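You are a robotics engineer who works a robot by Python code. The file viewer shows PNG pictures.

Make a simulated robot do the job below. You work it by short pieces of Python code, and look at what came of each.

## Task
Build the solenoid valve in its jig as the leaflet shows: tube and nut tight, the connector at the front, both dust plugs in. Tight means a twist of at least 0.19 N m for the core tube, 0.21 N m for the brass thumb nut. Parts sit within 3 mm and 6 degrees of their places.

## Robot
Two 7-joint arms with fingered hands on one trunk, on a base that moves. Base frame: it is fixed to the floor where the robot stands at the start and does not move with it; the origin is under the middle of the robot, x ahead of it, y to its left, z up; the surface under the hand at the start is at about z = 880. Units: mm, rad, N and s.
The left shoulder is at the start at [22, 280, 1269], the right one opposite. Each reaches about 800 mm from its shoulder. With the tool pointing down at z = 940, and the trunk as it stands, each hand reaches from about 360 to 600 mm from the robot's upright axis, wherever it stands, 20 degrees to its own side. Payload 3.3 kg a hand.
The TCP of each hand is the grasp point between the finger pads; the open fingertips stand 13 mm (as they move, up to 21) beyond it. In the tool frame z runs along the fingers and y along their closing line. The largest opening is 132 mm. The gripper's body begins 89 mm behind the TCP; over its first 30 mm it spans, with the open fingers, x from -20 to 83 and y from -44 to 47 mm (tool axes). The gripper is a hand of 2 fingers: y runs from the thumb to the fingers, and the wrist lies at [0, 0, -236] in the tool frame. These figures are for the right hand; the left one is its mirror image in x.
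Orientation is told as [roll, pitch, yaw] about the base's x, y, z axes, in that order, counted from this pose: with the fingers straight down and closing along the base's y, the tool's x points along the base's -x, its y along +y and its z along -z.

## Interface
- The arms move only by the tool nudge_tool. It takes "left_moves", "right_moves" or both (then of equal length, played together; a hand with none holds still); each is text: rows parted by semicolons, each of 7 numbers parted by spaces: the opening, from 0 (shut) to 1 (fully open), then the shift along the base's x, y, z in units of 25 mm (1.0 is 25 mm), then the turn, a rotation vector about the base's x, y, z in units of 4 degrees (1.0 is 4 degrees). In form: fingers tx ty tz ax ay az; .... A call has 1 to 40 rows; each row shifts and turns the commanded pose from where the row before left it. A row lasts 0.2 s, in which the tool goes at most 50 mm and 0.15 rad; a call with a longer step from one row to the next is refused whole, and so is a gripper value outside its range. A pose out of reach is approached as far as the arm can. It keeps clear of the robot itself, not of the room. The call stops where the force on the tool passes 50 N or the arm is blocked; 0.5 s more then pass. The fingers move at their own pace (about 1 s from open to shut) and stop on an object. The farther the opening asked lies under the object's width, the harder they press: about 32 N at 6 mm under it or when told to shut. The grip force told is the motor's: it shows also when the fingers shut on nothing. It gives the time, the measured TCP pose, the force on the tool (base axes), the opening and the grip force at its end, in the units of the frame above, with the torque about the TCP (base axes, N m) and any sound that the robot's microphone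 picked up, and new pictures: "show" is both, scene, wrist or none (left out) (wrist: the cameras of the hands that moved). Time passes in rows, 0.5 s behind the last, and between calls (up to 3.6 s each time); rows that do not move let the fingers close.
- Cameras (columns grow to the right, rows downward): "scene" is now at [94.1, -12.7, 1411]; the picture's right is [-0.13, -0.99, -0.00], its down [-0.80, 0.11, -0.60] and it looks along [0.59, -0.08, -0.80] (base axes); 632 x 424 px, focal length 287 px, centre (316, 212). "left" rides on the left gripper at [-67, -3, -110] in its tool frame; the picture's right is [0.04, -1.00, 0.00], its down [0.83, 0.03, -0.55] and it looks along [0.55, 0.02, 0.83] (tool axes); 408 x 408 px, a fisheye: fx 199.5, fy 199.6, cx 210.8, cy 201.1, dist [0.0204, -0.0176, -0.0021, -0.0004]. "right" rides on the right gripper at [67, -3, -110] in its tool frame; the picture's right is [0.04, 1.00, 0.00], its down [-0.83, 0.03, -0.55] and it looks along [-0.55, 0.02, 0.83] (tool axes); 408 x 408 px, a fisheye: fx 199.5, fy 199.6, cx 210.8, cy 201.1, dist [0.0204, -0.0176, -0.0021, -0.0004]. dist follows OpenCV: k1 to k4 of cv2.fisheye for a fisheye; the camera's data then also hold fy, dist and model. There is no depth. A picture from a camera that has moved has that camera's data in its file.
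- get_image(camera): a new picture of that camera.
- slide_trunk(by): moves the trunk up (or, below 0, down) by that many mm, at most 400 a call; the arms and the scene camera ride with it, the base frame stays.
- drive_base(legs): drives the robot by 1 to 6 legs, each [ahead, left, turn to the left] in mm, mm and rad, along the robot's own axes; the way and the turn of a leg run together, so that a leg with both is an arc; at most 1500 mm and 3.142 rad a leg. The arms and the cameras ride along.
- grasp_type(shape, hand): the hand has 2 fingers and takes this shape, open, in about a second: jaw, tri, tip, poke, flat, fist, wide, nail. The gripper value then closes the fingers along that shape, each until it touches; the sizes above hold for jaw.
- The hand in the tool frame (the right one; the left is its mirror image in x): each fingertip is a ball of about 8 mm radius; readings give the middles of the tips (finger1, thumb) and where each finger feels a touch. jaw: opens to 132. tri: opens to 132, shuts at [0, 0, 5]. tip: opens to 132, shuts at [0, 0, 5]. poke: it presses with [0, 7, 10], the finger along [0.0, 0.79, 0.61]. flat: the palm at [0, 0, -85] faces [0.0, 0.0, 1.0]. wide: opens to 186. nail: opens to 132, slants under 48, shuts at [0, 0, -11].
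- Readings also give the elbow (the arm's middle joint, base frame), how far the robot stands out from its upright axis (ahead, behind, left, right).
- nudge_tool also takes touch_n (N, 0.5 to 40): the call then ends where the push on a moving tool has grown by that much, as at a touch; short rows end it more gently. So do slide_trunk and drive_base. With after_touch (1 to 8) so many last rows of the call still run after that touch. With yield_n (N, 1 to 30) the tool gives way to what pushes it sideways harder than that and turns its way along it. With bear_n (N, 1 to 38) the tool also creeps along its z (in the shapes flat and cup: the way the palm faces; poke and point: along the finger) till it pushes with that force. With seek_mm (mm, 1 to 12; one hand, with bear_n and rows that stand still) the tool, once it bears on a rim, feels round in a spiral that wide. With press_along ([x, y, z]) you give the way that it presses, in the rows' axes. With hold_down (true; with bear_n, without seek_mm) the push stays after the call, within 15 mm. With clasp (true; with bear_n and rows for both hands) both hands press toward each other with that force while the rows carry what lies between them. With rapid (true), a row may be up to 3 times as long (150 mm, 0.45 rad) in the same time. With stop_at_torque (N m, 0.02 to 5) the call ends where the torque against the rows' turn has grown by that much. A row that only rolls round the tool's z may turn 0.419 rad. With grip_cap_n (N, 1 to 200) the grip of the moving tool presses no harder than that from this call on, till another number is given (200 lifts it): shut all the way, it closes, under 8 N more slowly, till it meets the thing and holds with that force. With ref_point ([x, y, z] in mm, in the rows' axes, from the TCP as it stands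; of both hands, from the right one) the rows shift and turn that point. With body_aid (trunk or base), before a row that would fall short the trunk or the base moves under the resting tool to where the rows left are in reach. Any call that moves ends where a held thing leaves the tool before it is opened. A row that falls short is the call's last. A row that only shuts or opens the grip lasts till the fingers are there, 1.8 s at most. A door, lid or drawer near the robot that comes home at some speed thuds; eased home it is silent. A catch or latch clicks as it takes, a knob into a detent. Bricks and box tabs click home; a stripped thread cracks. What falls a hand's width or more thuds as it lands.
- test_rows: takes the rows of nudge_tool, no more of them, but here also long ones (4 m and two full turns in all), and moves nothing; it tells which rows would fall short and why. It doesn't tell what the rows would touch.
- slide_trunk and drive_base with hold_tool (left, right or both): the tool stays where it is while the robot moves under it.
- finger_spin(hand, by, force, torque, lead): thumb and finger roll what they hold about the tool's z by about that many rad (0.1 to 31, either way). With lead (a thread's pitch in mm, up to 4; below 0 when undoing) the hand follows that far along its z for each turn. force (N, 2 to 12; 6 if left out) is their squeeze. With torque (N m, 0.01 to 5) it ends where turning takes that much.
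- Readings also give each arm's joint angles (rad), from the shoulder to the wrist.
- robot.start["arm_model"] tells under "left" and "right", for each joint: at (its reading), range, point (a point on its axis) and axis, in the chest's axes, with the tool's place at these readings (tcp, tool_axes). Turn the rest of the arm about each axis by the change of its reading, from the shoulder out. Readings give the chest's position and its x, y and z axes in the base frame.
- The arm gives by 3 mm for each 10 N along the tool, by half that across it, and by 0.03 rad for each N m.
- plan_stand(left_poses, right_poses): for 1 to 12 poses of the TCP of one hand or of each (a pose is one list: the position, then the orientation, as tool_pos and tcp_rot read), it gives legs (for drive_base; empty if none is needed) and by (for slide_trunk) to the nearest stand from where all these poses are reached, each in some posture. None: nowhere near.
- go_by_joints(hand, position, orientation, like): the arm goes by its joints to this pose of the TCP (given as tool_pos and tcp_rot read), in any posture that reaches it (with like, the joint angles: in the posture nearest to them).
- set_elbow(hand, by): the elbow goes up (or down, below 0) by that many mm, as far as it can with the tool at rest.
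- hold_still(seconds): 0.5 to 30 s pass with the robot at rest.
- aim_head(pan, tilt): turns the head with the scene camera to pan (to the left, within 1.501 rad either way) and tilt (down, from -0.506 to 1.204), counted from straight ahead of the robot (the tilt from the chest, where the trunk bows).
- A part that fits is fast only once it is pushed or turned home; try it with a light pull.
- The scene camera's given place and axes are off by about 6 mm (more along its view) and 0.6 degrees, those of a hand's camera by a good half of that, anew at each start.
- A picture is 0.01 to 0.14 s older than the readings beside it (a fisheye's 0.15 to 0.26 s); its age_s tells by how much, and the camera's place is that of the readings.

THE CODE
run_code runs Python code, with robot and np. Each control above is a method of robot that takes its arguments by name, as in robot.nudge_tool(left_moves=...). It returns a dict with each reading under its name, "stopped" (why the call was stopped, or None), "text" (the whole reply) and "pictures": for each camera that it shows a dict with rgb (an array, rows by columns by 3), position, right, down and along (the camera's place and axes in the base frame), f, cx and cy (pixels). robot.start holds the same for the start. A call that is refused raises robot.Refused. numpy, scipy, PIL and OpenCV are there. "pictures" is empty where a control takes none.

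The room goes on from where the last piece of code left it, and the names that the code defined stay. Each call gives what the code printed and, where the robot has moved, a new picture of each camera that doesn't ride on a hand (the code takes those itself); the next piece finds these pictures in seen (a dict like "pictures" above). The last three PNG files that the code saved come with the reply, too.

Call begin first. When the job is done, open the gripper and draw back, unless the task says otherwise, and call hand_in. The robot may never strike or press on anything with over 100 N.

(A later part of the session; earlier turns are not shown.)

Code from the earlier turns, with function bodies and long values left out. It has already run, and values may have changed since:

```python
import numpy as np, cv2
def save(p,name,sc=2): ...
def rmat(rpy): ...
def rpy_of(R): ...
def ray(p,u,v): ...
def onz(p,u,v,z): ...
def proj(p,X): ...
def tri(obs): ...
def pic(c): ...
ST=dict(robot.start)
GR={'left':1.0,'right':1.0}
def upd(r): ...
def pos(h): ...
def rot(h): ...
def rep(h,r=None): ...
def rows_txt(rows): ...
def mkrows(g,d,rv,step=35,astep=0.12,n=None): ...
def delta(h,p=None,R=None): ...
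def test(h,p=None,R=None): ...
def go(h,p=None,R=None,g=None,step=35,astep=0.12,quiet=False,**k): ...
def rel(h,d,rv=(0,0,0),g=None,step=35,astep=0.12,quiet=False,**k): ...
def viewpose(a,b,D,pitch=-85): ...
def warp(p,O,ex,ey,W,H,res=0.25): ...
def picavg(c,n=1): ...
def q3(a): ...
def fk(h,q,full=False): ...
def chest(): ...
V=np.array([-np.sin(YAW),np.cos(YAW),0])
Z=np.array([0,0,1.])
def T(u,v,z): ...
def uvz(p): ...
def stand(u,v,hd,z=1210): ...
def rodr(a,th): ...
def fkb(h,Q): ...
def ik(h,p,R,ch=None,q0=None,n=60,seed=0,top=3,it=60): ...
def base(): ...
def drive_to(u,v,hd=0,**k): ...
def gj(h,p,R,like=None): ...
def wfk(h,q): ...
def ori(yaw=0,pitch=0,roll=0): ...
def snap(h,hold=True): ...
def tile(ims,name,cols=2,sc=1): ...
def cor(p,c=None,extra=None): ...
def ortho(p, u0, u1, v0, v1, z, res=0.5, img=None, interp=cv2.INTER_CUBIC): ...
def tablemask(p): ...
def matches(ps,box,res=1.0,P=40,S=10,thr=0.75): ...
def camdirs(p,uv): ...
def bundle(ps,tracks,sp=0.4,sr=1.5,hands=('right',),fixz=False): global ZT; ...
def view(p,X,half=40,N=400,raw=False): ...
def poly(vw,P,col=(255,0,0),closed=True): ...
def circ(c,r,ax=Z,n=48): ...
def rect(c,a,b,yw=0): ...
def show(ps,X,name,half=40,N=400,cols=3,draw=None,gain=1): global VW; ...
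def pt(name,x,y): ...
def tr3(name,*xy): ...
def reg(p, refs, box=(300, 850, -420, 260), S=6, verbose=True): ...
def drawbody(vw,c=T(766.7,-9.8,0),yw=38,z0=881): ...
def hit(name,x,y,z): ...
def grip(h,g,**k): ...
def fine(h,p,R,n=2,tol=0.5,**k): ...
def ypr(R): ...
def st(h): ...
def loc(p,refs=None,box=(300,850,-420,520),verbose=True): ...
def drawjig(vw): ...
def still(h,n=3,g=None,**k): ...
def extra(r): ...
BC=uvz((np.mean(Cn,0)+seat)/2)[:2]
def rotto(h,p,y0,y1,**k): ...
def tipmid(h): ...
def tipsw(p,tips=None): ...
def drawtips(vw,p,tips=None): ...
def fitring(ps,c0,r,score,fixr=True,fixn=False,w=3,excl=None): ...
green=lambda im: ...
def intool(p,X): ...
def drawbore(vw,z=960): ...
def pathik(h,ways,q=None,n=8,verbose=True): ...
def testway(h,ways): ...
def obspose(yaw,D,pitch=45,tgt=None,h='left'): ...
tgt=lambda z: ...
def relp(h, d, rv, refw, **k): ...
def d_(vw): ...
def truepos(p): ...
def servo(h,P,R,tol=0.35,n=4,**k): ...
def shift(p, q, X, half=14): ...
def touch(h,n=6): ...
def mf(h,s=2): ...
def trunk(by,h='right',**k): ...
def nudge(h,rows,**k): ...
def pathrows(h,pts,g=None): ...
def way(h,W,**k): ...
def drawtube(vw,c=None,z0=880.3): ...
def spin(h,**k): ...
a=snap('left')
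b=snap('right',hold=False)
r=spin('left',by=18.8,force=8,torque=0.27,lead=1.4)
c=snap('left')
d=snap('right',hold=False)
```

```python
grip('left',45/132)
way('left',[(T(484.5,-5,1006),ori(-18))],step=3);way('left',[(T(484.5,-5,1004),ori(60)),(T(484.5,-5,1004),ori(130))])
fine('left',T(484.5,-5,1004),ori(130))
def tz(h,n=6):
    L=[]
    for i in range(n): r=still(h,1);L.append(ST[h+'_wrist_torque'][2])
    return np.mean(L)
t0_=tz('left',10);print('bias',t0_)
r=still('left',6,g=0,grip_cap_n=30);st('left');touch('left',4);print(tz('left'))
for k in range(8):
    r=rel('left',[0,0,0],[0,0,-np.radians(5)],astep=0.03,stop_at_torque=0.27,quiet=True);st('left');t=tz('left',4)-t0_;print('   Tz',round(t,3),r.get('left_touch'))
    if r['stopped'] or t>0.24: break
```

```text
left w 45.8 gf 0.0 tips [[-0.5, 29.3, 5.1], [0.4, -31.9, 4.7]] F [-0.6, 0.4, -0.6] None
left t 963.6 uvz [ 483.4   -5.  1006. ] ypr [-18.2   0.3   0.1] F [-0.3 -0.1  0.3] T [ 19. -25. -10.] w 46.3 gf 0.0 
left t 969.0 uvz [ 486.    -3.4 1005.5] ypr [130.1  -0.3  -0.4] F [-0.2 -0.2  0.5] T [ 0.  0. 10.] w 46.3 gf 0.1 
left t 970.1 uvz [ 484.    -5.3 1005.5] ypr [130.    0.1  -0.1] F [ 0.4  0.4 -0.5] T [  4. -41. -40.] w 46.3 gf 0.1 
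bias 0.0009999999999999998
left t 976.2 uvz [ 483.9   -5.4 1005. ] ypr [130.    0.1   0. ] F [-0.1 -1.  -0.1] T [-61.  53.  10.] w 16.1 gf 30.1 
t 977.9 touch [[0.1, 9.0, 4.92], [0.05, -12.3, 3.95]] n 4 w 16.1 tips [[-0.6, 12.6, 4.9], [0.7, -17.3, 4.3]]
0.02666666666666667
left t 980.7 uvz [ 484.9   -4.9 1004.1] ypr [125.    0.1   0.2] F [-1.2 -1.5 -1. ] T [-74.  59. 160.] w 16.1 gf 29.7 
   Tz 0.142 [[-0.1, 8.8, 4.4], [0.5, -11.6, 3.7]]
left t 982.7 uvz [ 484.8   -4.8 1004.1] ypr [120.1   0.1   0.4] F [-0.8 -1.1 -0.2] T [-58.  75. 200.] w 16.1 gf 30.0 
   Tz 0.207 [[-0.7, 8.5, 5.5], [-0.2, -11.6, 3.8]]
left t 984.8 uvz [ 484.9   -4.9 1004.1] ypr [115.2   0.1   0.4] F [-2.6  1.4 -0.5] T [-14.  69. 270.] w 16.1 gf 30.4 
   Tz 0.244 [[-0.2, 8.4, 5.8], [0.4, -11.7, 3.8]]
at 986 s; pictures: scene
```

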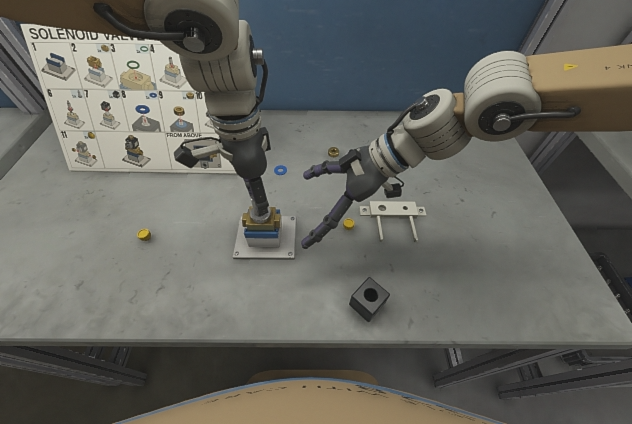

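```python
import inspect
st('left'); st('right')
```

```text
left t 985.9 uvz [ 484.9   -5.  1004.1] ypr [115.2   0.1   0.5] F [-2.8  2.1 -0.4] T [-36.  40. 230.] w 16.1 gf 29.9 
right t 985.9 uvz [485.2 -92.7 990.5] ypr [ 90.1 -45.3   0.2] F [-0.2  0.5 -0.2] T [-19.  -7.  20.] w 131.3 gf 0.1
at 986 s; pictures: none, as the robot has not moved
```

```python
print(tz('left'))
rel('left',[0,0,0],[0,0,np.radians(-4)],astep=0.03,stop_at_torque=0.1)
print(tz('left'))
grip('left',0.45)
print('bias',tz('left'))
rel('left',[0,0,70],step=15)
a=snap('right');b=snap('left')
show([a,b],T(*BC,990),'a.png',half=60,N=500)
```

```text
0.25166666666666665
left t 988.8 pos [455.6, -166.4, 1004.2] rot [0.008, 0.005, 1.602] F [-3.6, 0.2, -0.5] T [-0.01, 0.09, 0.31] w 16.1 gf 29.9 stop None
0.2733333333333334
left w 59.4 gf 0.1 tips [[-0.4, 37.7, 5.4], [0.0, -38.5, 4.1]] F [-0.6, 0.6, -0.1] None
bias 0.006666666666666667
left t 995.8 pos [454.3, -166.7, 1074.8] rot [0.003, 0.004, 1.593] F [-0.6, -0.3, -1.2] T [-0.01, 0.01, 0.01] w 59.4 gf 0.0 stop None
at 997 s; pictures: scene, a.png.png
```

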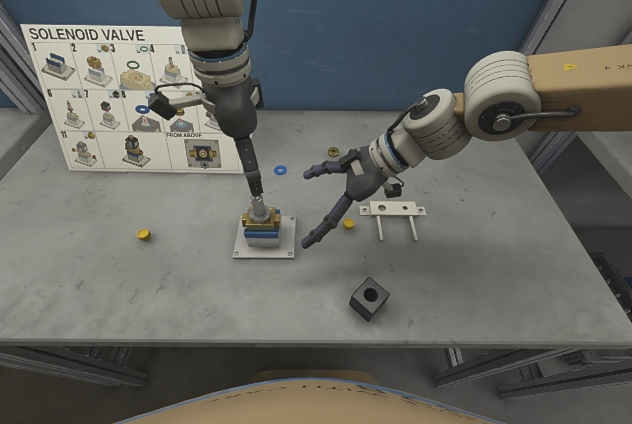

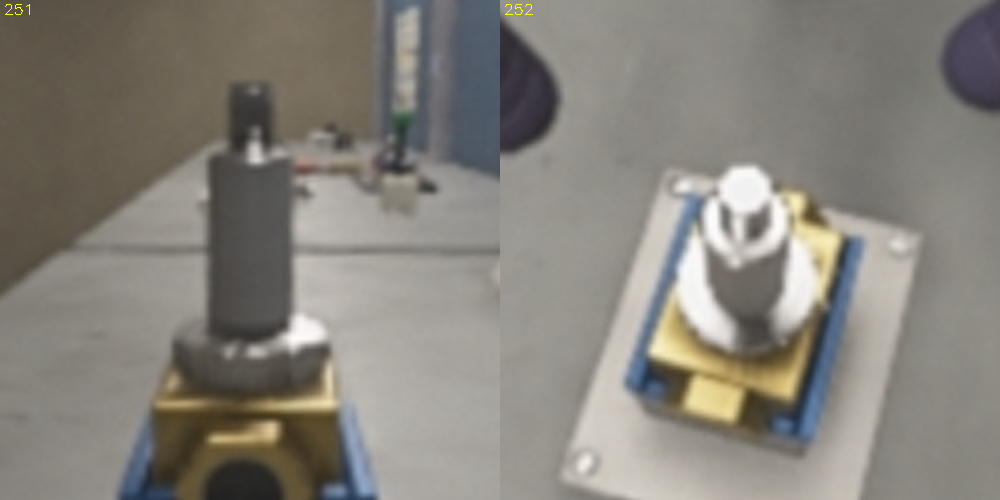

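```python
go('right',T(485,-160,1030),ori(90,-45),grip_cap_n=200)
go('right',T(440,-280,1040),ori(100,0))
go('left',T(484,40,1090),ori(115,0))
drive_to(40,30,0)
st('left');st('right')
test('right',T(354,-191,1000),ori(135,0))
print(ST['right_joint angles'])
```

```text
right t 998.5 pos [404.4, -309.9, 1029.4] rot [-0.001, -0.783, 1.233] F [0.3, 0.3, -0.8] T [0.03, -0.02, 0.03] w 131.3 gf 0.1 stop None
right t 1000.4 pos [320.9, -410.9, 1041.4] rot [-0.002, -0.006, 1.411] F [0.6, 0.0, 0.0] T [-0.04, -0.03, -0.04] w 131.3 gf 0.1 stop None
left t 1001.4 pos [469.9, -123.5, 1090.7] rot [-0.002, 0.002, 1.665] F [-0.4, -0.6, 1.1] T [-0.03, 0.01, -0.01] w 59.4 gf 0.0 stop None
base [37.2 30.8] -0.0 None
left t 1002.9 uvz [ 438.4  167.7 1090.3] ypr [114.8  -0.1  -0.1] F [-1.4 -0.3  0.1] T [  7. -19. -20.] w 59.4 gf 0.1 
right t 1002.9 uvz [ 395.1 -153.2 1039.1] ypr [100.2  -0.4  -0.1] F [0.1 0.5 0.3] T [ 16. -16.   0.] w 131.3 gf 0.1 
every row is in reach
right fingertips at the last pose, as now bent (base frame): [[202.0, -328.0, 996.0], [336.0, -264.0, 997.0]]
[2.244, 0.351, -2.107, 1.986, -1.059, 0.452, -0.164]
at 1003 s; pictures: scene
```

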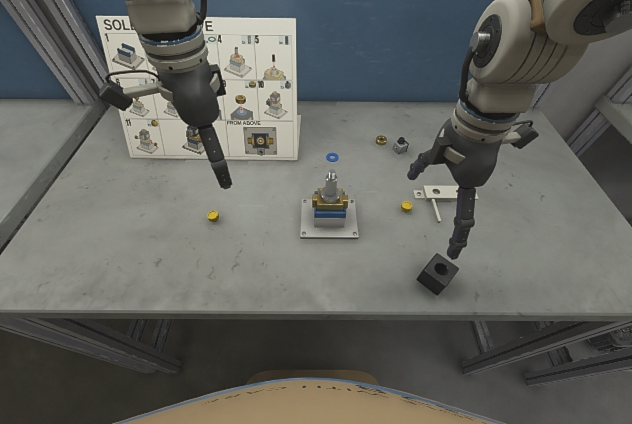

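```python
C0=T(354,-191,905)
L=[]
for yw in (90,135,180,222):
    go('right',T(354,-191,975),ori(yw,0),quiet=True);st('right')
    L.append(loc(snap('right')))
show(L,C0,'a.png',half=50,N=500,cols=2,gain=1.6)
```

```text
right t 1004.1 uvz [ 352.8 -189.1  975.5] ypr [89.7  0.1  0.1] F [-0.4  0.7 -0.5] T [-22.   3.  10.] w 131.3 gf 0.0 
loc 253 19 read [ 353.  -188.9  975.8] true-read [-0.4 -0.2 -0. ] ex [ 0.3 -0.1 -0.1  0.3  0.8 -0.2]
right t 1006.5 uvz [ 352.5 -189.5  974.8] ypr [135.1  -0.2   0.2] F [-0.3  0.1 -0.4] T [ 9.  3. 40.] w 131.3 gf 0.1 
loc 254 23 read [ 351.9 -191.8  975.1] true-read [-0.2  1.  -0. ] ex [-0.6  0.5  0.5 -1.4  0.1 -1.5]
right t 1008.8 uvz [ 355.2 -189.4  976.1] ypr [-180.    -0.2   -0.1] F [ 0.   0.  -0.1] T [  1. -32. -10.] w 131.3 gf 0.0 
loc 255 34 read [ 355.1 -190.9  974.3] true-read [ 1.1  0.6 -0.2] ex [-0.6 -0.7 -0.4  2.1  0.3  0. ]
right t 1011.1 uvz [ 354.1 -191.3  976. ] ypr [-138.     0.5   -0.1] F [-0.4  0.6 -0.2] T [-16. -16.   0.] w 131.3 gf 0.1 
loc 256 14 read [ 353.3 -191.3  975.3] true-read [0.5 1.  0.1] ex [-0.4 -0.6 -0.7  1.4 -0.2 -1.6]
at 1012 s; pictures: scene, a.png.png
```

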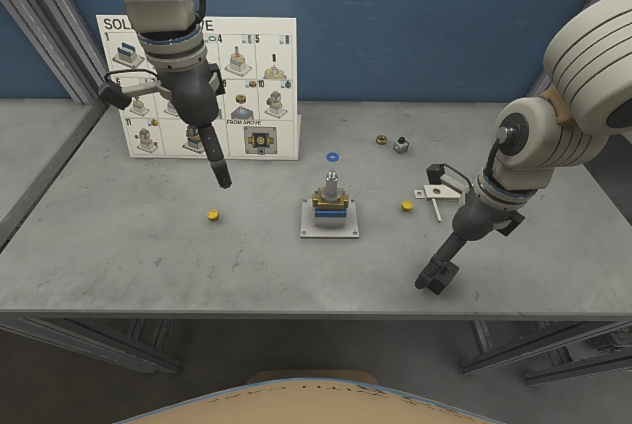

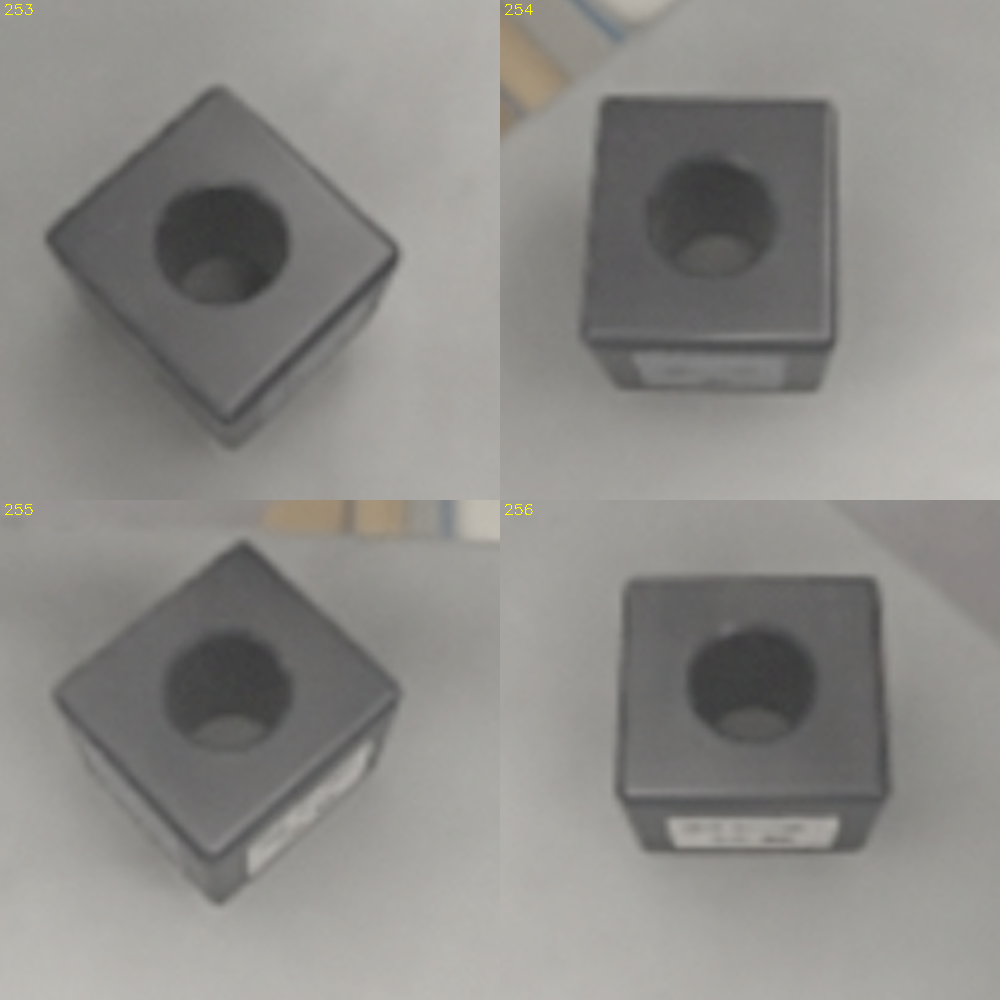

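```python
c1=tr3('a.png',(228,420),(583,343),(54,693),(625,578))
c2=tr3('a.png',(398,255),(836,345),(215,857),(617,797))
c3=tr3('a.png',(218,85),(833,100),(402,690),(888,795))
c4=tr3('a.png',(48,238),(601,97),(244,540),(877,578))
hc=tr3('a.png',(222,243),(711,216),(229,690),(752,683))
cs=np.array([uvz(c) for c in (c1,c2,c3,c4)]);print(cs.mean(0))
for i in range(4):
    d=cs[(i+1)%4]-cs[i];print(np.linalg.norm(d),np.degrees(np.arctan2(d[1],d[0])))
print(hit('a.png',154,243,cs[:,2].mean()),hit('a.png',290,243,cs[:,2].mean()))
```

```text
[ 351.  -227.8  923.3] err [ 0.2  1.1  1.6 -2.  -3.  -1.1  0.6  1.9]
[ 381.  -196.6  922.7] err [ 0.9 -3.8 -3.2 -0.9 -4.9  3.6  3.1  0.8]
[ 347.2 -163.3  922.8] err [-0.6 -2.1 -1.7  0.9 -0.3 -0.1 -0.9  1.3]
[ 316.4 -194.4  922. ] err [-4.3 -3.1  1.4  1.1 -2.2  0.3 -1.9  1.5]
[ 348.8 -195.6  922.7] err [-1.  -0.3  1.4 -0.7 -2.4  0.3  0.4  0.6]
[ 348.9 -195.5  922.7]
43.26716198126819 46.06127111473044
47.417609240489924 135.36806634841832
43.803940269208375 -134.69968370262268
48.01283575866288 -43.991457181748316
[ 336.7 -195.9  922.7] [ 361.3 -195.4  922.7]
at 1012 s; pictures: none, as the robot has not moved
```

```python
CC=np.array([348.9,-195.5]);Rc=ori(135.7,0)
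go('right',T(*CC,975),Rc,g=0.55,quiet=True)
go('right',T(*CC,912),Rc,step=15,quiet=True,touch_n=5)
fine('right',T(*CC,911),Rc)
a=loc(snap('right'))
def dr(vw):
    poly(vw,rect(T(*CC,922.7),43.5,47.7,45.7));drawtips(vw,a)
show([a],T(*CC,910),'a.png',half=60,N=600,draw=dr,gain=1.5)
print(ST['right_fingertips'])
```

```text
right t 1018.8 uvz [ 348.4 -195.4  910.1] ypr [135.7   0.    0.2] F [ 0.  -0.6 -0.9] T [-26.  12. -10.] w 72.8 gf 0.0 
loc 257 9 read [ 348.4 -195.5  910. ] true-read [0.1 0.9 0.2] ex [-0.6  0.5  0.1 -0.7 -0.8 -0.4]
[[0.6, 44.6, 6.0], [0.1, -45.3, 4.0]]
at 1019 s; pictures: scene, a.png.png
```

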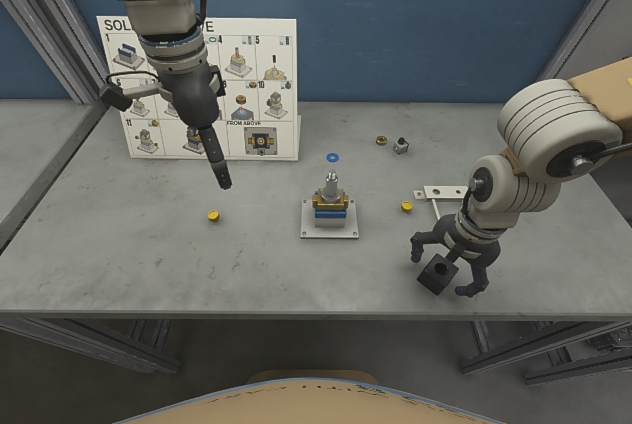

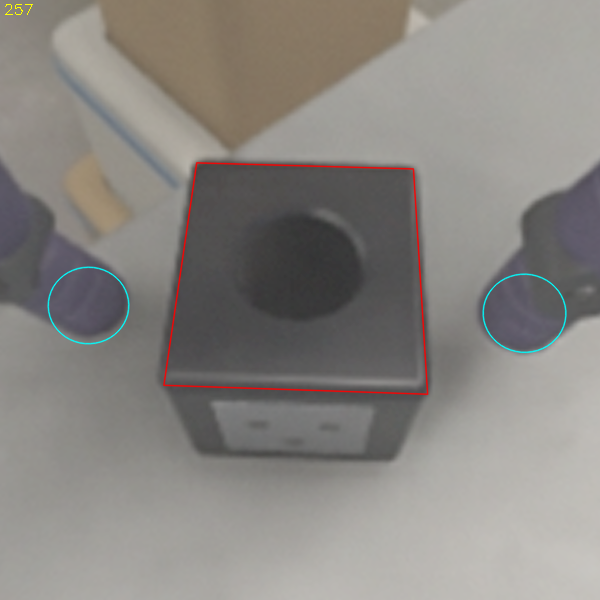

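```python
grip('right',0,grip_cap_n=25)
touch('right',3)
a=snap('right')
rel('right',[0,0,40],step=10)
touch('right',3);mf('right',1)
go('right',T(*CC,1040),Rc,step=25)
b=snap('right')
def tw(p,x): return p['tp']+p['tR']@np.array(x,float)
VW1=[view(q,tw(q,[0,0,0]),45,500) for q in (a,b)]
for v_ in VW1: v_['rgb']=(255*(v_['rgb']/255.)**(1/1.5)).astype(np.uint8)
tile(VW1,'a.png',2)
```

```text
right w 39.6 gf 24.7 tips [[0.4, 27.6, 5.1], [0.4, -27.4, 4.0]] F [0.7, -0.3, 0.6] None
t 1022.1 touch [[-0.0, 23.0, 4.8], [0.07, -23.0, 4.13]] n 3 w 39.6 tips [[0.4, 27.6, 5.1], [0.4, -27.4, 4.0]]
right t 1024.0 pos [262.8, -302.4, 949.2] rot [0.003, 0.0, 2.028] F [-0.4, -1.2, -2.8] T [0.0, 0.01, 0.01] w 39.6 gf 24.5 stop None
t 1024.9 touch [[-0.1, 23.1, 4.73], [0.1, -23.03, 3.83]] n 3 w 39.6 tips [[0.4, 27.6, 5.1], [0.4, -27.4, 4.0]]
mean F [-0.07, -0.08, -2.98]
right t 1027.3 pos [262.9, -298.8, 1040.9] rot [-0.002, -0.001, 2.029] F [0.1, 0.4, -3.4] T [-0.01, 0.02, -0.01] w 39.6 gf 25.0 stop None
at 1028 s; pictures: scene, a.png.png
```

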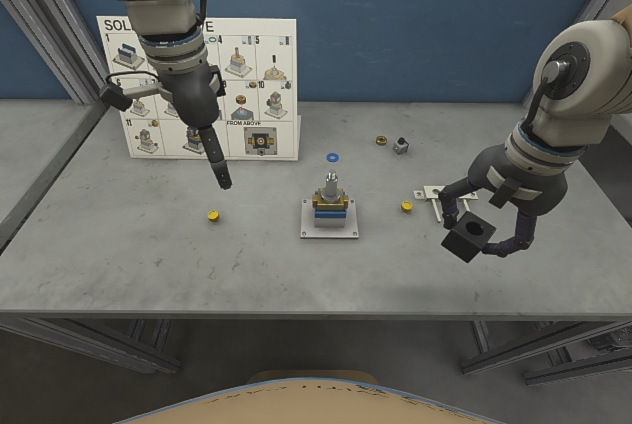

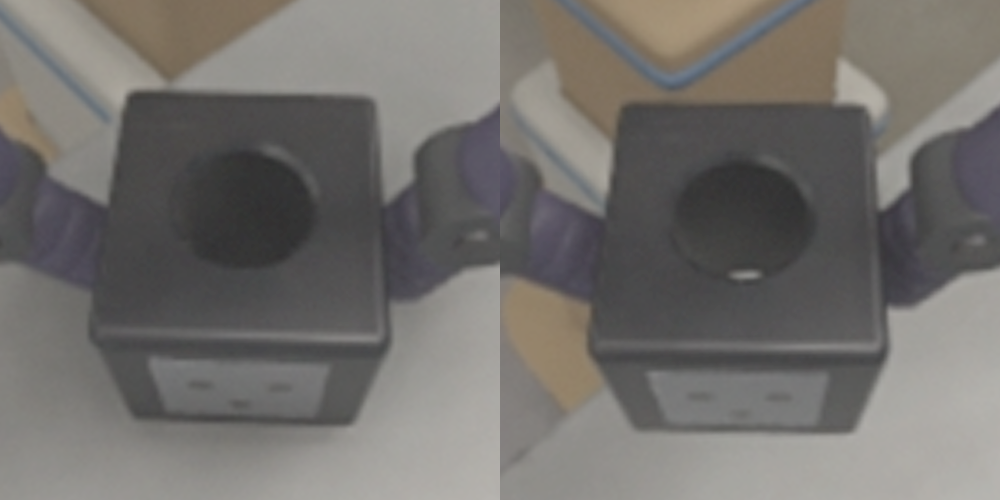

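```python
go('right',T(380,-170,1085),ori(135.7,0),quiet=True)
drive_to(85,57,0)
way('right',[(T(440,-140,1085),ori(70,0)),(T(470,-80,1085),ori(0,0))],step=25,astep=0.1)
print(ST['right_joint angles'])
p_,R_=obspose(100,105,44,T(*BC,1020))
test('left',p_,R_);print(uvz(p_))
test('right',T(*BC,1075),ori(0,0))
test('right',T(*BC,995),ori(0,0))
```

```text
base [84.6 60.4] -0.2 None
right t 1036.3 uvz [ 469.1  -81.1 1084.8] ypr [-0.4  0.  -0.3] F [ 0.   0.2 -2.7] T [-19.  -7. -10.] w 39.6 gf 25.1 
[2.211, 0.206, -1.953, 1.674, -1.269, 0.581, 1.443]
every row is in reach
left fingertips at the last pose, as now bent (base frame): [[434.0, -60.0, 1016.0], [509.0, -72.0, 1017.0]]
[ 466.    98.8 1020. ]
every row is in reach
right fingertips at the last pose, as now bent (base frame): [[465.0, -140.0, 1071.0], [446.0, -193.0, 1072.0]]
every row is in reach
right fingertips at the last pose, as now bent (base frame): [[465.0, -140.0, 991.0], [446.0, -193.0, 992.0]]
at 1036 s; pictures: scene
```

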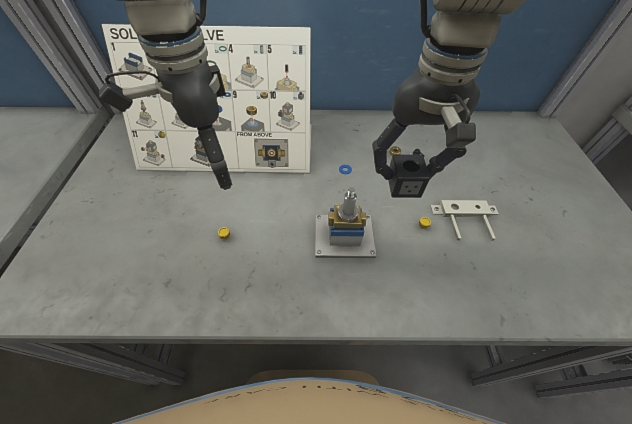

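```python
p_,R_=obspose(95,95,44,T(*BC,1030))
go('left',p_+np.array([0,0,30])+40*V,R_,g=1.0,quiet=True)
go('left',p_,R_,quiet=True);st('left')
go('right',T(*BC,1085),ori(0,0),step=20,quiet=True)
fine('right',T(*BC,1068),ori(0,0),step=10,touch_n=4)
a=loc(snap('right'));b=loc(snap('left'))
def dr(vw):
    poly(vw,circ(T(*BC,1028),5.2));poly(vw,circ(T(*BC,1011),10.1));poly(vw,circ(T(*BC,968),18.5))
show([a,b],T(*BC,1030),'a.png',half=70,N=600,draw=dr,gain=1.4)
```

```text
left t 1039.6 uvz [ 475.    86.  1028.4] ypr [94.8 43.8 -0.1] F [-0.  -0.2  0.2] T [ 28.  10. -20.] w 131.3 gf 0.0 
right t 1043.2 uvz [ 486.6   -4.6 1067. ] ypr [ 0.2  0.4 -0.3] F [-0.5  0.6 -3.5] T [-13.   6.  10.] w 39.6 gf 25.0 
loc 260 32 read [ 486.5   -4.7 1067. ] true-read [0.3 0.5 0.8] ex [ 0.4  0.6 -0.5 -0.8  0.4  1.9]
loc 261 19 read [ 475.6   89.6 1030.4] true-read [ 0.1  0.4 -0.3] ex [ 0.2 -0.3 -0.3  0.6 -0.4  0.5]
at 1044 s; pictures: scene, a.png.png
```

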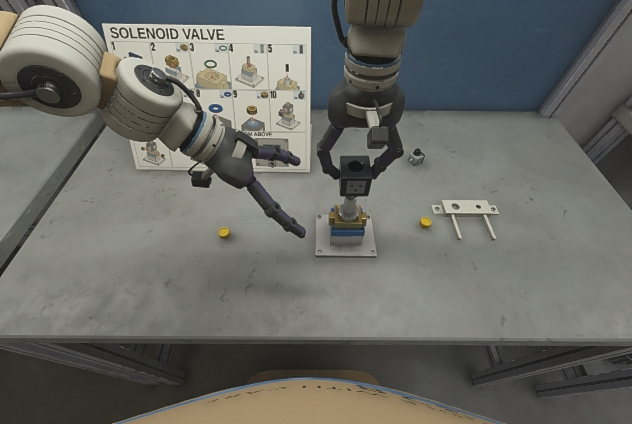

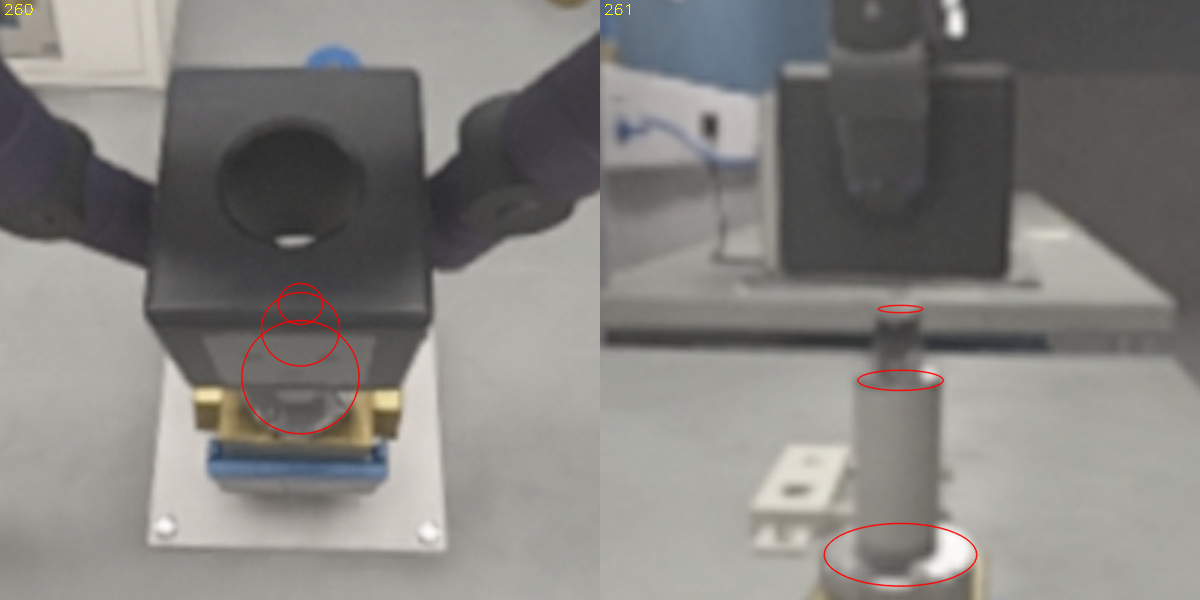

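```python
print(hit('a.png',291,182,1079.3),hit('a.png',146,318,1079.3),hit('a.png',432,318,1079.3),hit('a.png',172,68,1079.3),hit('a.png',418,68,1079.3))
rel('right',-0.8*V-24*Z,step=6,touch_n=3,quiet=True);st('right')
a=loc(snap('right'));b=loc(snap('left'))
show([a,b],T(*BC,1020),'a.png',half=60,N=600,gain=1.4)
```

```text
[ 485.4   -3.  1079.3] [ 460.5   19.  1079.3] [ 461.1  -25.3 1079.3] [ 509.1   19.  1079.3] [ 509.8  -25.6 1079.3]
right t 1045.6 uvz [ 485.1   -4.8 1044.4] ypr [ 0.2  0.4 -0.3] F [-0.3 -0.  -2.9] T [-23.  34.   0.] w 39.6 gf 25.4 
loc 262 38 read [ 485.1   -4.8 1044.8] true-read [ 1.   0.4 -0.1] ex [ 0.3  0.5  0.6 -2.4  0.4 -0.5]
loc 263 20 read [ 475.5   89.6 1030.4] true-read [-0.   0.3 -0.3] ex [ 0.1 -0.3 -0.3  0.4 -0.6  0.6]
at 1047 s; pictures: scene, a.png.png
```

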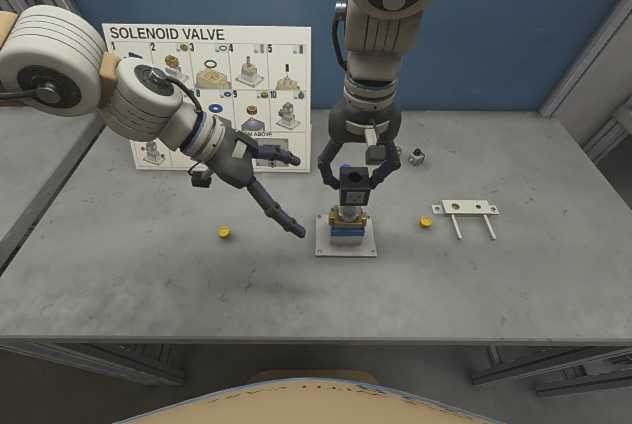

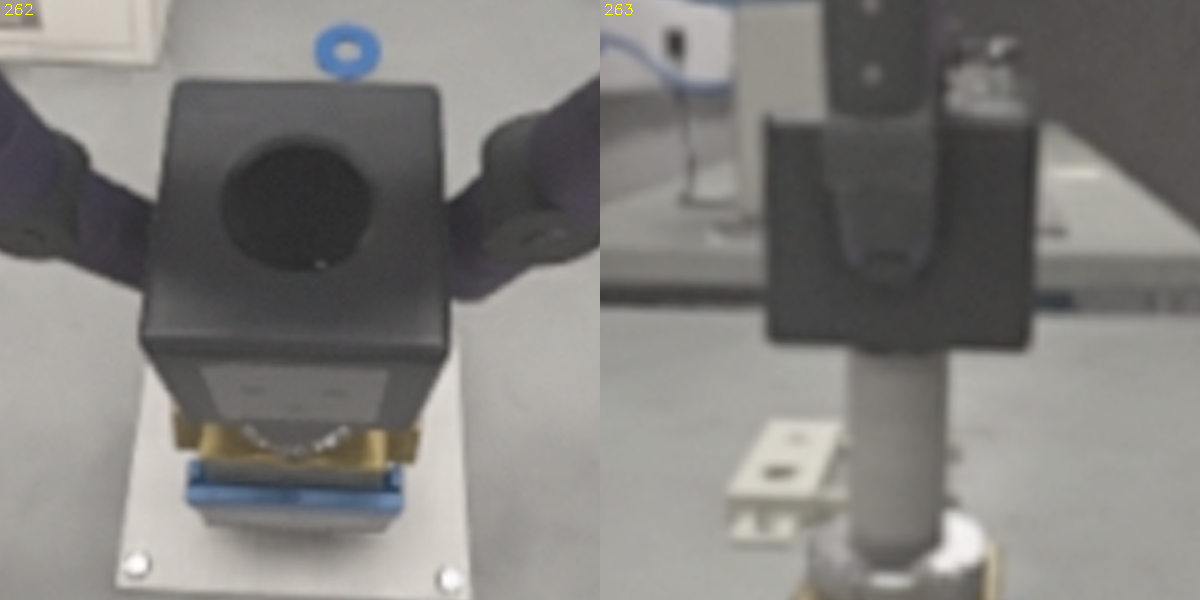

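```python
rel('right',-12*Z,step=3,touch_n=4,quiet=True);st('right');mf('right',1)
if not ST['stopped'] and uvz(pos('right'))[2]<1035:
    r=rel('right',-28*Z,step=4,touch_n=4,quiet=True);st('right');mf('right',1)
a=loc(snap('right'));b=loc(snap('left'))
show([a,b],T(*BC,1000),'a.png',half=60,N=600,gain=1.4)
```

```text
right t 1047.8 uvz [ 485.7   -4.5 1031.4] ypr [ 0.2  0.3 -0.2] F [ 1.1  1.8 -1.3] T [ 98.  -8. -10.] w 39.7 gf 24.7 
mean F [0.6, 2.22, -2.19]
right t 1050.6 uvz [ 486.    -5.4 1004.2] ypr [ 0.2  0.3 -0.3] F [ 2.1  1.3 -1.5] T [  6.  13. -30.] w 39.7 gf 25.4 
mean F [2.38, 1.45, -1.89]
loc 264 32 read [ 485.9   -5.4 1004.2] true-read [-0.6 -1.  -0.8] ex [-1.  -0.9  0.3  0.6  0.   1.8]
loc 265 17 read [ 477.1   88.  1029.8] true-read [-0.   0.4 -0.2] ex [ 0.1 -0.2 -0.4  0.6 -0.9  0.8]
at 1053 s; pictures: scene, a.png.png
```

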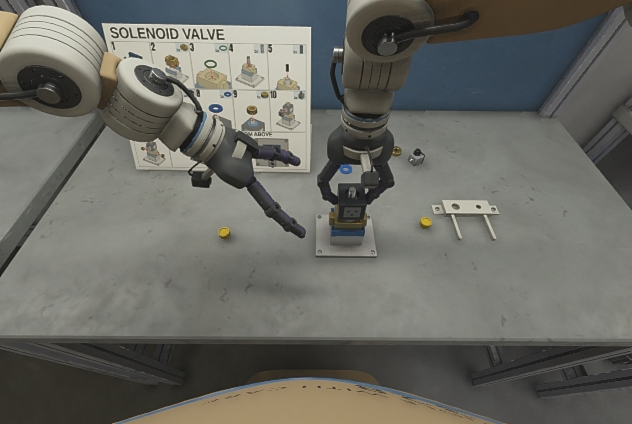

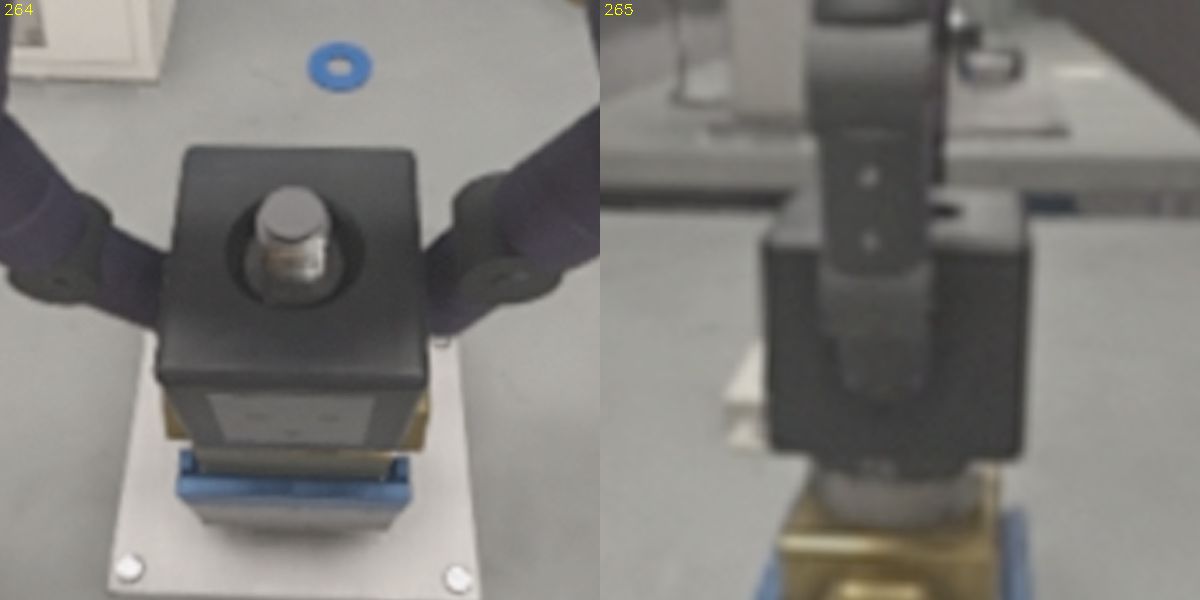

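```python
r=rel('right',-12*Z,step=2,touch_n=5,quiet=True);st('right');mf('right',1)
a=loc(snap('right'));b=loc(snap('left'))
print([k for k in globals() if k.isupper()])
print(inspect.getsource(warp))
show([a,b],T(*BC,990),'a.png',half=60,N=700,gain=1.4)
```

```text
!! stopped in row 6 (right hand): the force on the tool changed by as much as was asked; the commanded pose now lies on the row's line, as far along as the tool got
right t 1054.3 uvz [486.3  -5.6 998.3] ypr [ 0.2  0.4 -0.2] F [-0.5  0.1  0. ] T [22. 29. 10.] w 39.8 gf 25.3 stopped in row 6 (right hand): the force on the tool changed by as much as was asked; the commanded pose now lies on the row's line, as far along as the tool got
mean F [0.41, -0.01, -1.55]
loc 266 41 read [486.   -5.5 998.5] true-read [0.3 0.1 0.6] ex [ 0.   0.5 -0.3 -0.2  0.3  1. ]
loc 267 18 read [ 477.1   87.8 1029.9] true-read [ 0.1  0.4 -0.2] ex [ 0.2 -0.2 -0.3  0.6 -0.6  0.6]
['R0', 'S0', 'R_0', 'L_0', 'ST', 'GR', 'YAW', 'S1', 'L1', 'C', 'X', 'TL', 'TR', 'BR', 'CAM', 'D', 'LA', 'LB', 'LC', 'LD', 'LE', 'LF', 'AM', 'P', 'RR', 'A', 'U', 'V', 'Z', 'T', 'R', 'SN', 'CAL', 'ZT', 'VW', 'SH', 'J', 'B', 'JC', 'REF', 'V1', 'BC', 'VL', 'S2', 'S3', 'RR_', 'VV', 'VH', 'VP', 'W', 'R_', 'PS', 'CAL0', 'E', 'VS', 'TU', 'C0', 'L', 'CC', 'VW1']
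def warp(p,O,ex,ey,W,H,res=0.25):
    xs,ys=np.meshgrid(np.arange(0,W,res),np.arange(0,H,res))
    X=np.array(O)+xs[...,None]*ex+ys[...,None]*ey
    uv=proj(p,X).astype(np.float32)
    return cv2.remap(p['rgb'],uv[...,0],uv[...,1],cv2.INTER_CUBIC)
at 1056 s; pictures: scene, a.png.png
```

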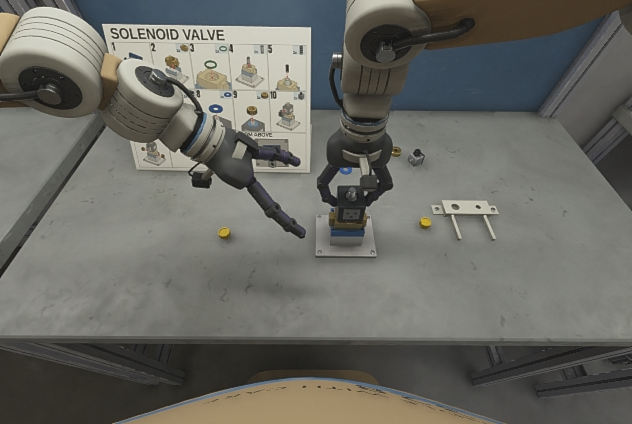

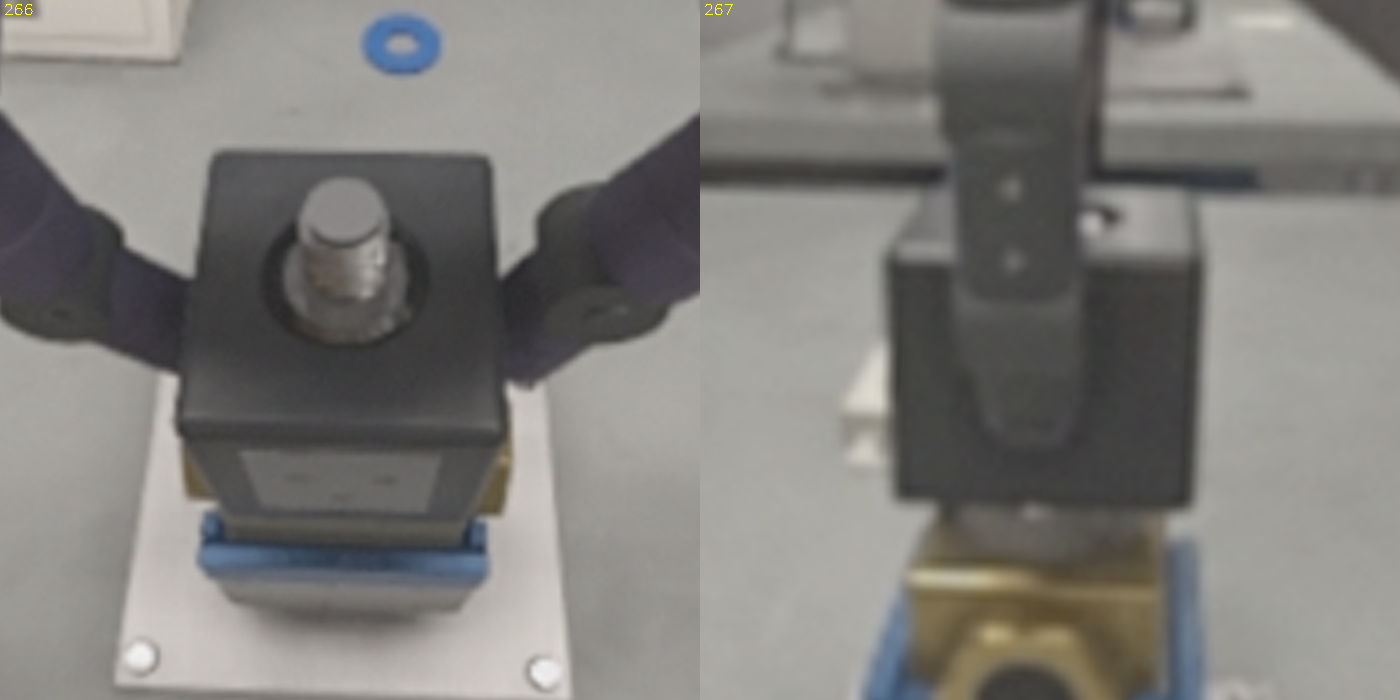

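```python
def ang(name,p1,p2,z):
    A_=hit(name,*p1,z);B_=hit(name,*p2,z);d=A_-B_;print(A_,B_,'len',np.linalg.norm(d).round(1),'yaw',(np.degrees(np.arctan2(d[1],d[0]))-90).round(1))
ang('a.png',(180,431),(504,436),1010.5)
ang('a.png',(212,152),(491,156),1010.5)
ang('a.png',(141,657),(543,672),889)
ang('a.png',(200,545),(488,554),942)
ang('a.png',(188,497),(503,513),945)
```

```text
[ 460.8   17.8 1010.5] [ 461.3  -26.  1010.5] len 43.9 yaw 0.8
[ 509.4   18.7 1010.5] [ 509.9  -26.8 1010.5] len 45.5 yaw 0.6
[443.7  49.1 889. ] [443.2 -56.  889. ] len 105.1 yaw -0.3
[461.2  26.7 942. ] [461.1 -34.4 942. ] len 61.1 yaw -0.1
[470.7  29.8 945. ] [469.2 -37.6 945. ] len 67.4 yaw -1.3
at 1056 s; pictures: none, as the robot has not moved
```

```python
grip('right',0.6)
still('right',2)
a=loc(snap('right'));b=loc(snap('left'))
rel('right',70*Z,step=15,quiet=True);st('right')
c=loc(snap('right'));d=loc(snap('left'))
show([a,d],T(*BC,990),'a.png',half=50,N=600,gain=1.4)
go('right',T(540,-60,1075),ori(0,-25),quiet=True);st('right')
e=loc(snap('right'))
show([e],T(700,-100,885),'b.png',half=130,N=900)
```

```text
right w 78.4 gf 0.1 tips [[-0.1, 47.5, 5.3], [0.1, -48.2, 4.4]] F [1.0, -0.1, 0.1] None
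loc 268 39 read [486.4  -6.3 998.7] true-read [1.4 0.3 0.4] ex [ 0.2  1.2  0.5 -1.8  0.3  0.7]
loc 269 17 read [ 476.9   87.8 1029.9] true-read [ 0.2  0.5 -0.1] ex [ 0.2 -0.1 -0.5  0.5  0.2  0.2]
right t 1060.6 uvz [ 485.3   -4.1 1068.4] ypr [ 0.2  0.3 -0.3] F [ 0.4 -0.8 -0.4] T [-16.  16.  50.] w 78.4 gf 0.1 
loc 270 59 read [ 485.3   -4.3 1067.9] true-read [-0.7  0.2  0.1] ex [ 0.2 -0.5 -0.5  0.3  0.2  0.7]
loc 271 21 read [ 476.9   87.8 1029.9] true-read [ 0.   0.3 -0.3] ex [ 0.1 -0.3 -0.2  0.7 -0.6  0.3]
right t 1063.0 uvz [ 541.2  -60.9 1076.8] ypr [ -0.3 -25.2   0.2] F [ 0.1 -0.3  0.1] T [ 10. -28.   0.] w 78.4 gf 0.1 
loc 272 34 read [ 541.   -60.9 1076.7] true-read [0.6 0.  0.7] ex [ 0.   0.6  0.1 -2.4 -0.2  0.7]
at 1064 s; pictures: scene, a.png.png, b.png.png
```

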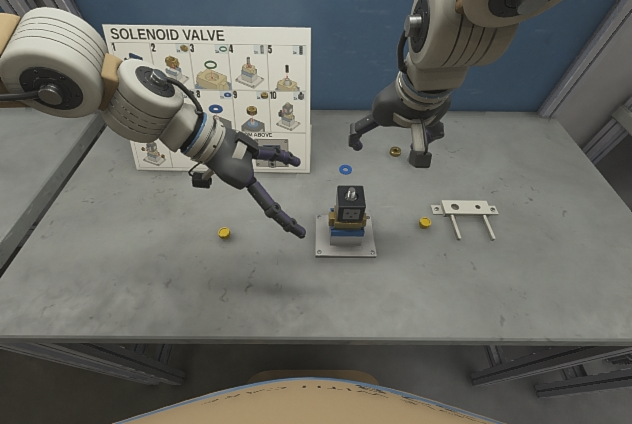

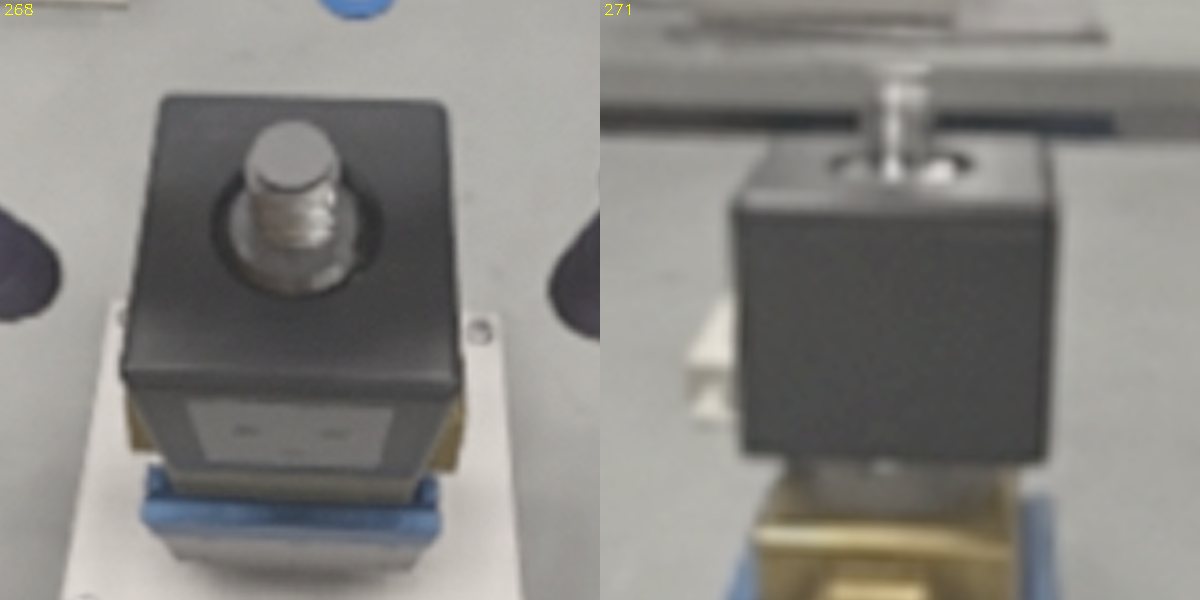

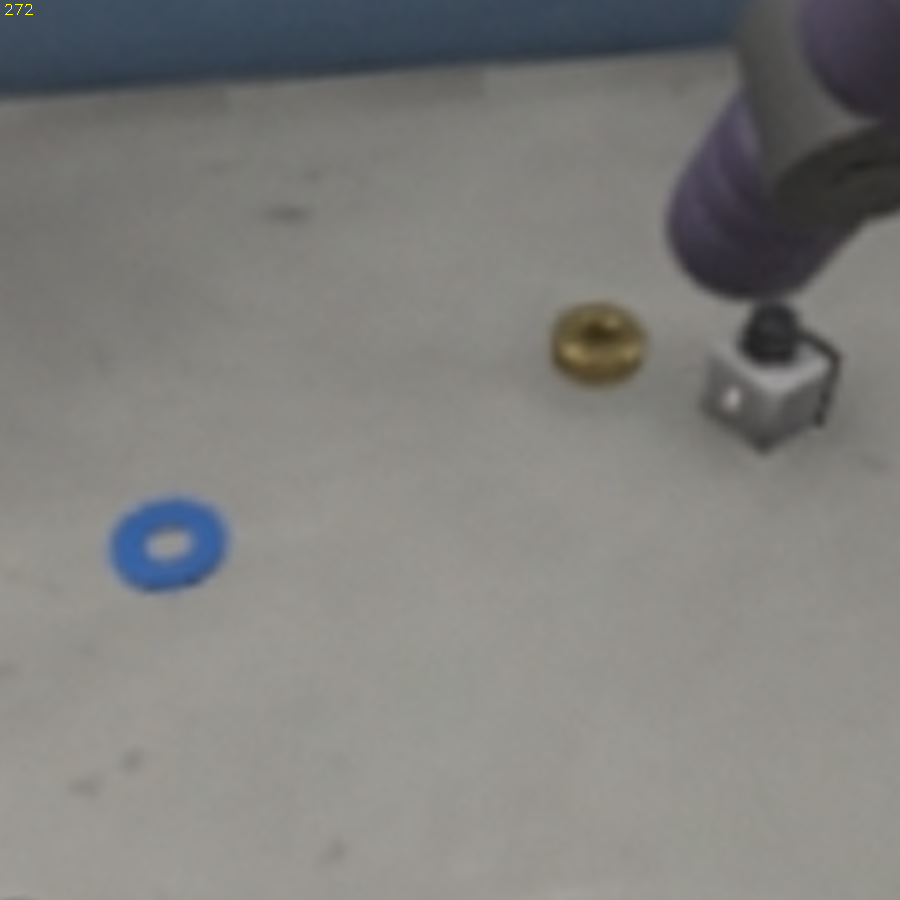

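```python
print('washer',hit('b.png',169,543,882),'nut',hit('b.png',598,335,890),'conn',hit('b.png',768,400,892))
def bpose(u,v,z,R): 
    return list(map(float,T(u,v,z)))+list(map(float,Rrpy(R)))
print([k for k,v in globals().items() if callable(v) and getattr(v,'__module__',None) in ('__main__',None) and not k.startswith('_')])
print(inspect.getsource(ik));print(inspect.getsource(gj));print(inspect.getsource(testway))
print(ST['chest position'],ST['right_elbow'] if 'right_elbow' in ST else [k for k in ST])
```

```text
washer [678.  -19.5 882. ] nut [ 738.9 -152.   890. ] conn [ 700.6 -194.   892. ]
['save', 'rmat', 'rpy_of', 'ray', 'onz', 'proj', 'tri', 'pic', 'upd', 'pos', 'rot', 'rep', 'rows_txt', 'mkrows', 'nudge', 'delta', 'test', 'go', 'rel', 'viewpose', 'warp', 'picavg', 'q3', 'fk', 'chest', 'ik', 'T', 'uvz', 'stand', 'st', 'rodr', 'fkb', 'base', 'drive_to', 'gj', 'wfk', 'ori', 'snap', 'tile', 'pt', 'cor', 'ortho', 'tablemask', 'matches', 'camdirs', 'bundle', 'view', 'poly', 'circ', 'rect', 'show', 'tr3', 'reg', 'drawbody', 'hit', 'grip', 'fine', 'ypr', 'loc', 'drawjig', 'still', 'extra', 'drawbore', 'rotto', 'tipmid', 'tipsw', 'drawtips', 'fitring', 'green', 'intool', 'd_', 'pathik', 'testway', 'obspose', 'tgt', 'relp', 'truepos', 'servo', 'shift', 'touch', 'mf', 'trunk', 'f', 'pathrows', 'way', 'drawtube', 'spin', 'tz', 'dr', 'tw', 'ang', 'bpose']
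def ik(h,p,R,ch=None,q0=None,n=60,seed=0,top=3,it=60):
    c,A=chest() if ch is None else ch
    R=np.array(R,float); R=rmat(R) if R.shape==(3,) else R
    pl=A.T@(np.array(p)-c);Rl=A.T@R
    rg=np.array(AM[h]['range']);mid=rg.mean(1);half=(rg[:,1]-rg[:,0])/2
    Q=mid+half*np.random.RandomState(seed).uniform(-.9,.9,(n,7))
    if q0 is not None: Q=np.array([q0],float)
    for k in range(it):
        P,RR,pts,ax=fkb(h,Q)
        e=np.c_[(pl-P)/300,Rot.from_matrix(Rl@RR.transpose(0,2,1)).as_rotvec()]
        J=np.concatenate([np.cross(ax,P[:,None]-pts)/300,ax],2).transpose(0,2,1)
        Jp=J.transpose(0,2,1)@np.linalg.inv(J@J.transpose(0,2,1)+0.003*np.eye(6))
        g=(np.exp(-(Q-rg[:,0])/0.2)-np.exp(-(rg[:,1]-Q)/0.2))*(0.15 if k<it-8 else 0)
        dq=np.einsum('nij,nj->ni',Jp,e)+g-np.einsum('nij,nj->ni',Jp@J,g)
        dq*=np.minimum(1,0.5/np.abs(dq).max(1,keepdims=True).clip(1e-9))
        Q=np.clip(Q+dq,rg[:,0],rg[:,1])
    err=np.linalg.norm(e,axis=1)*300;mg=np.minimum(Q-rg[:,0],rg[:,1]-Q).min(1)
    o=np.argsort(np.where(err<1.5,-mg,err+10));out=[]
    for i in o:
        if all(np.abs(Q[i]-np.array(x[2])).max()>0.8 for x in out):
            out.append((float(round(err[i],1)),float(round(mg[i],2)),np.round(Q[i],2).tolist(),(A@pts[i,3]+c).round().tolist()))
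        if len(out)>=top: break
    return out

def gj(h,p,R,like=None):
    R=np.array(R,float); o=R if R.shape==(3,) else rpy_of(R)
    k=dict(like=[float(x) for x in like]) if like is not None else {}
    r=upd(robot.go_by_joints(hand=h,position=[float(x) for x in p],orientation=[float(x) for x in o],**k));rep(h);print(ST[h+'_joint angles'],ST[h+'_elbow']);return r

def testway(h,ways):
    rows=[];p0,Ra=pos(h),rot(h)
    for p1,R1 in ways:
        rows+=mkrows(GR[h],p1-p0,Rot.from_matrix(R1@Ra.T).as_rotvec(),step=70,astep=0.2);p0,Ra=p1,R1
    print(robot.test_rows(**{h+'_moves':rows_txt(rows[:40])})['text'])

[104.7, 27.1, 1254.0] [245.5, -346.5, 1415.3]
at 1064 s; pictures: none, as the robot has not moved
```

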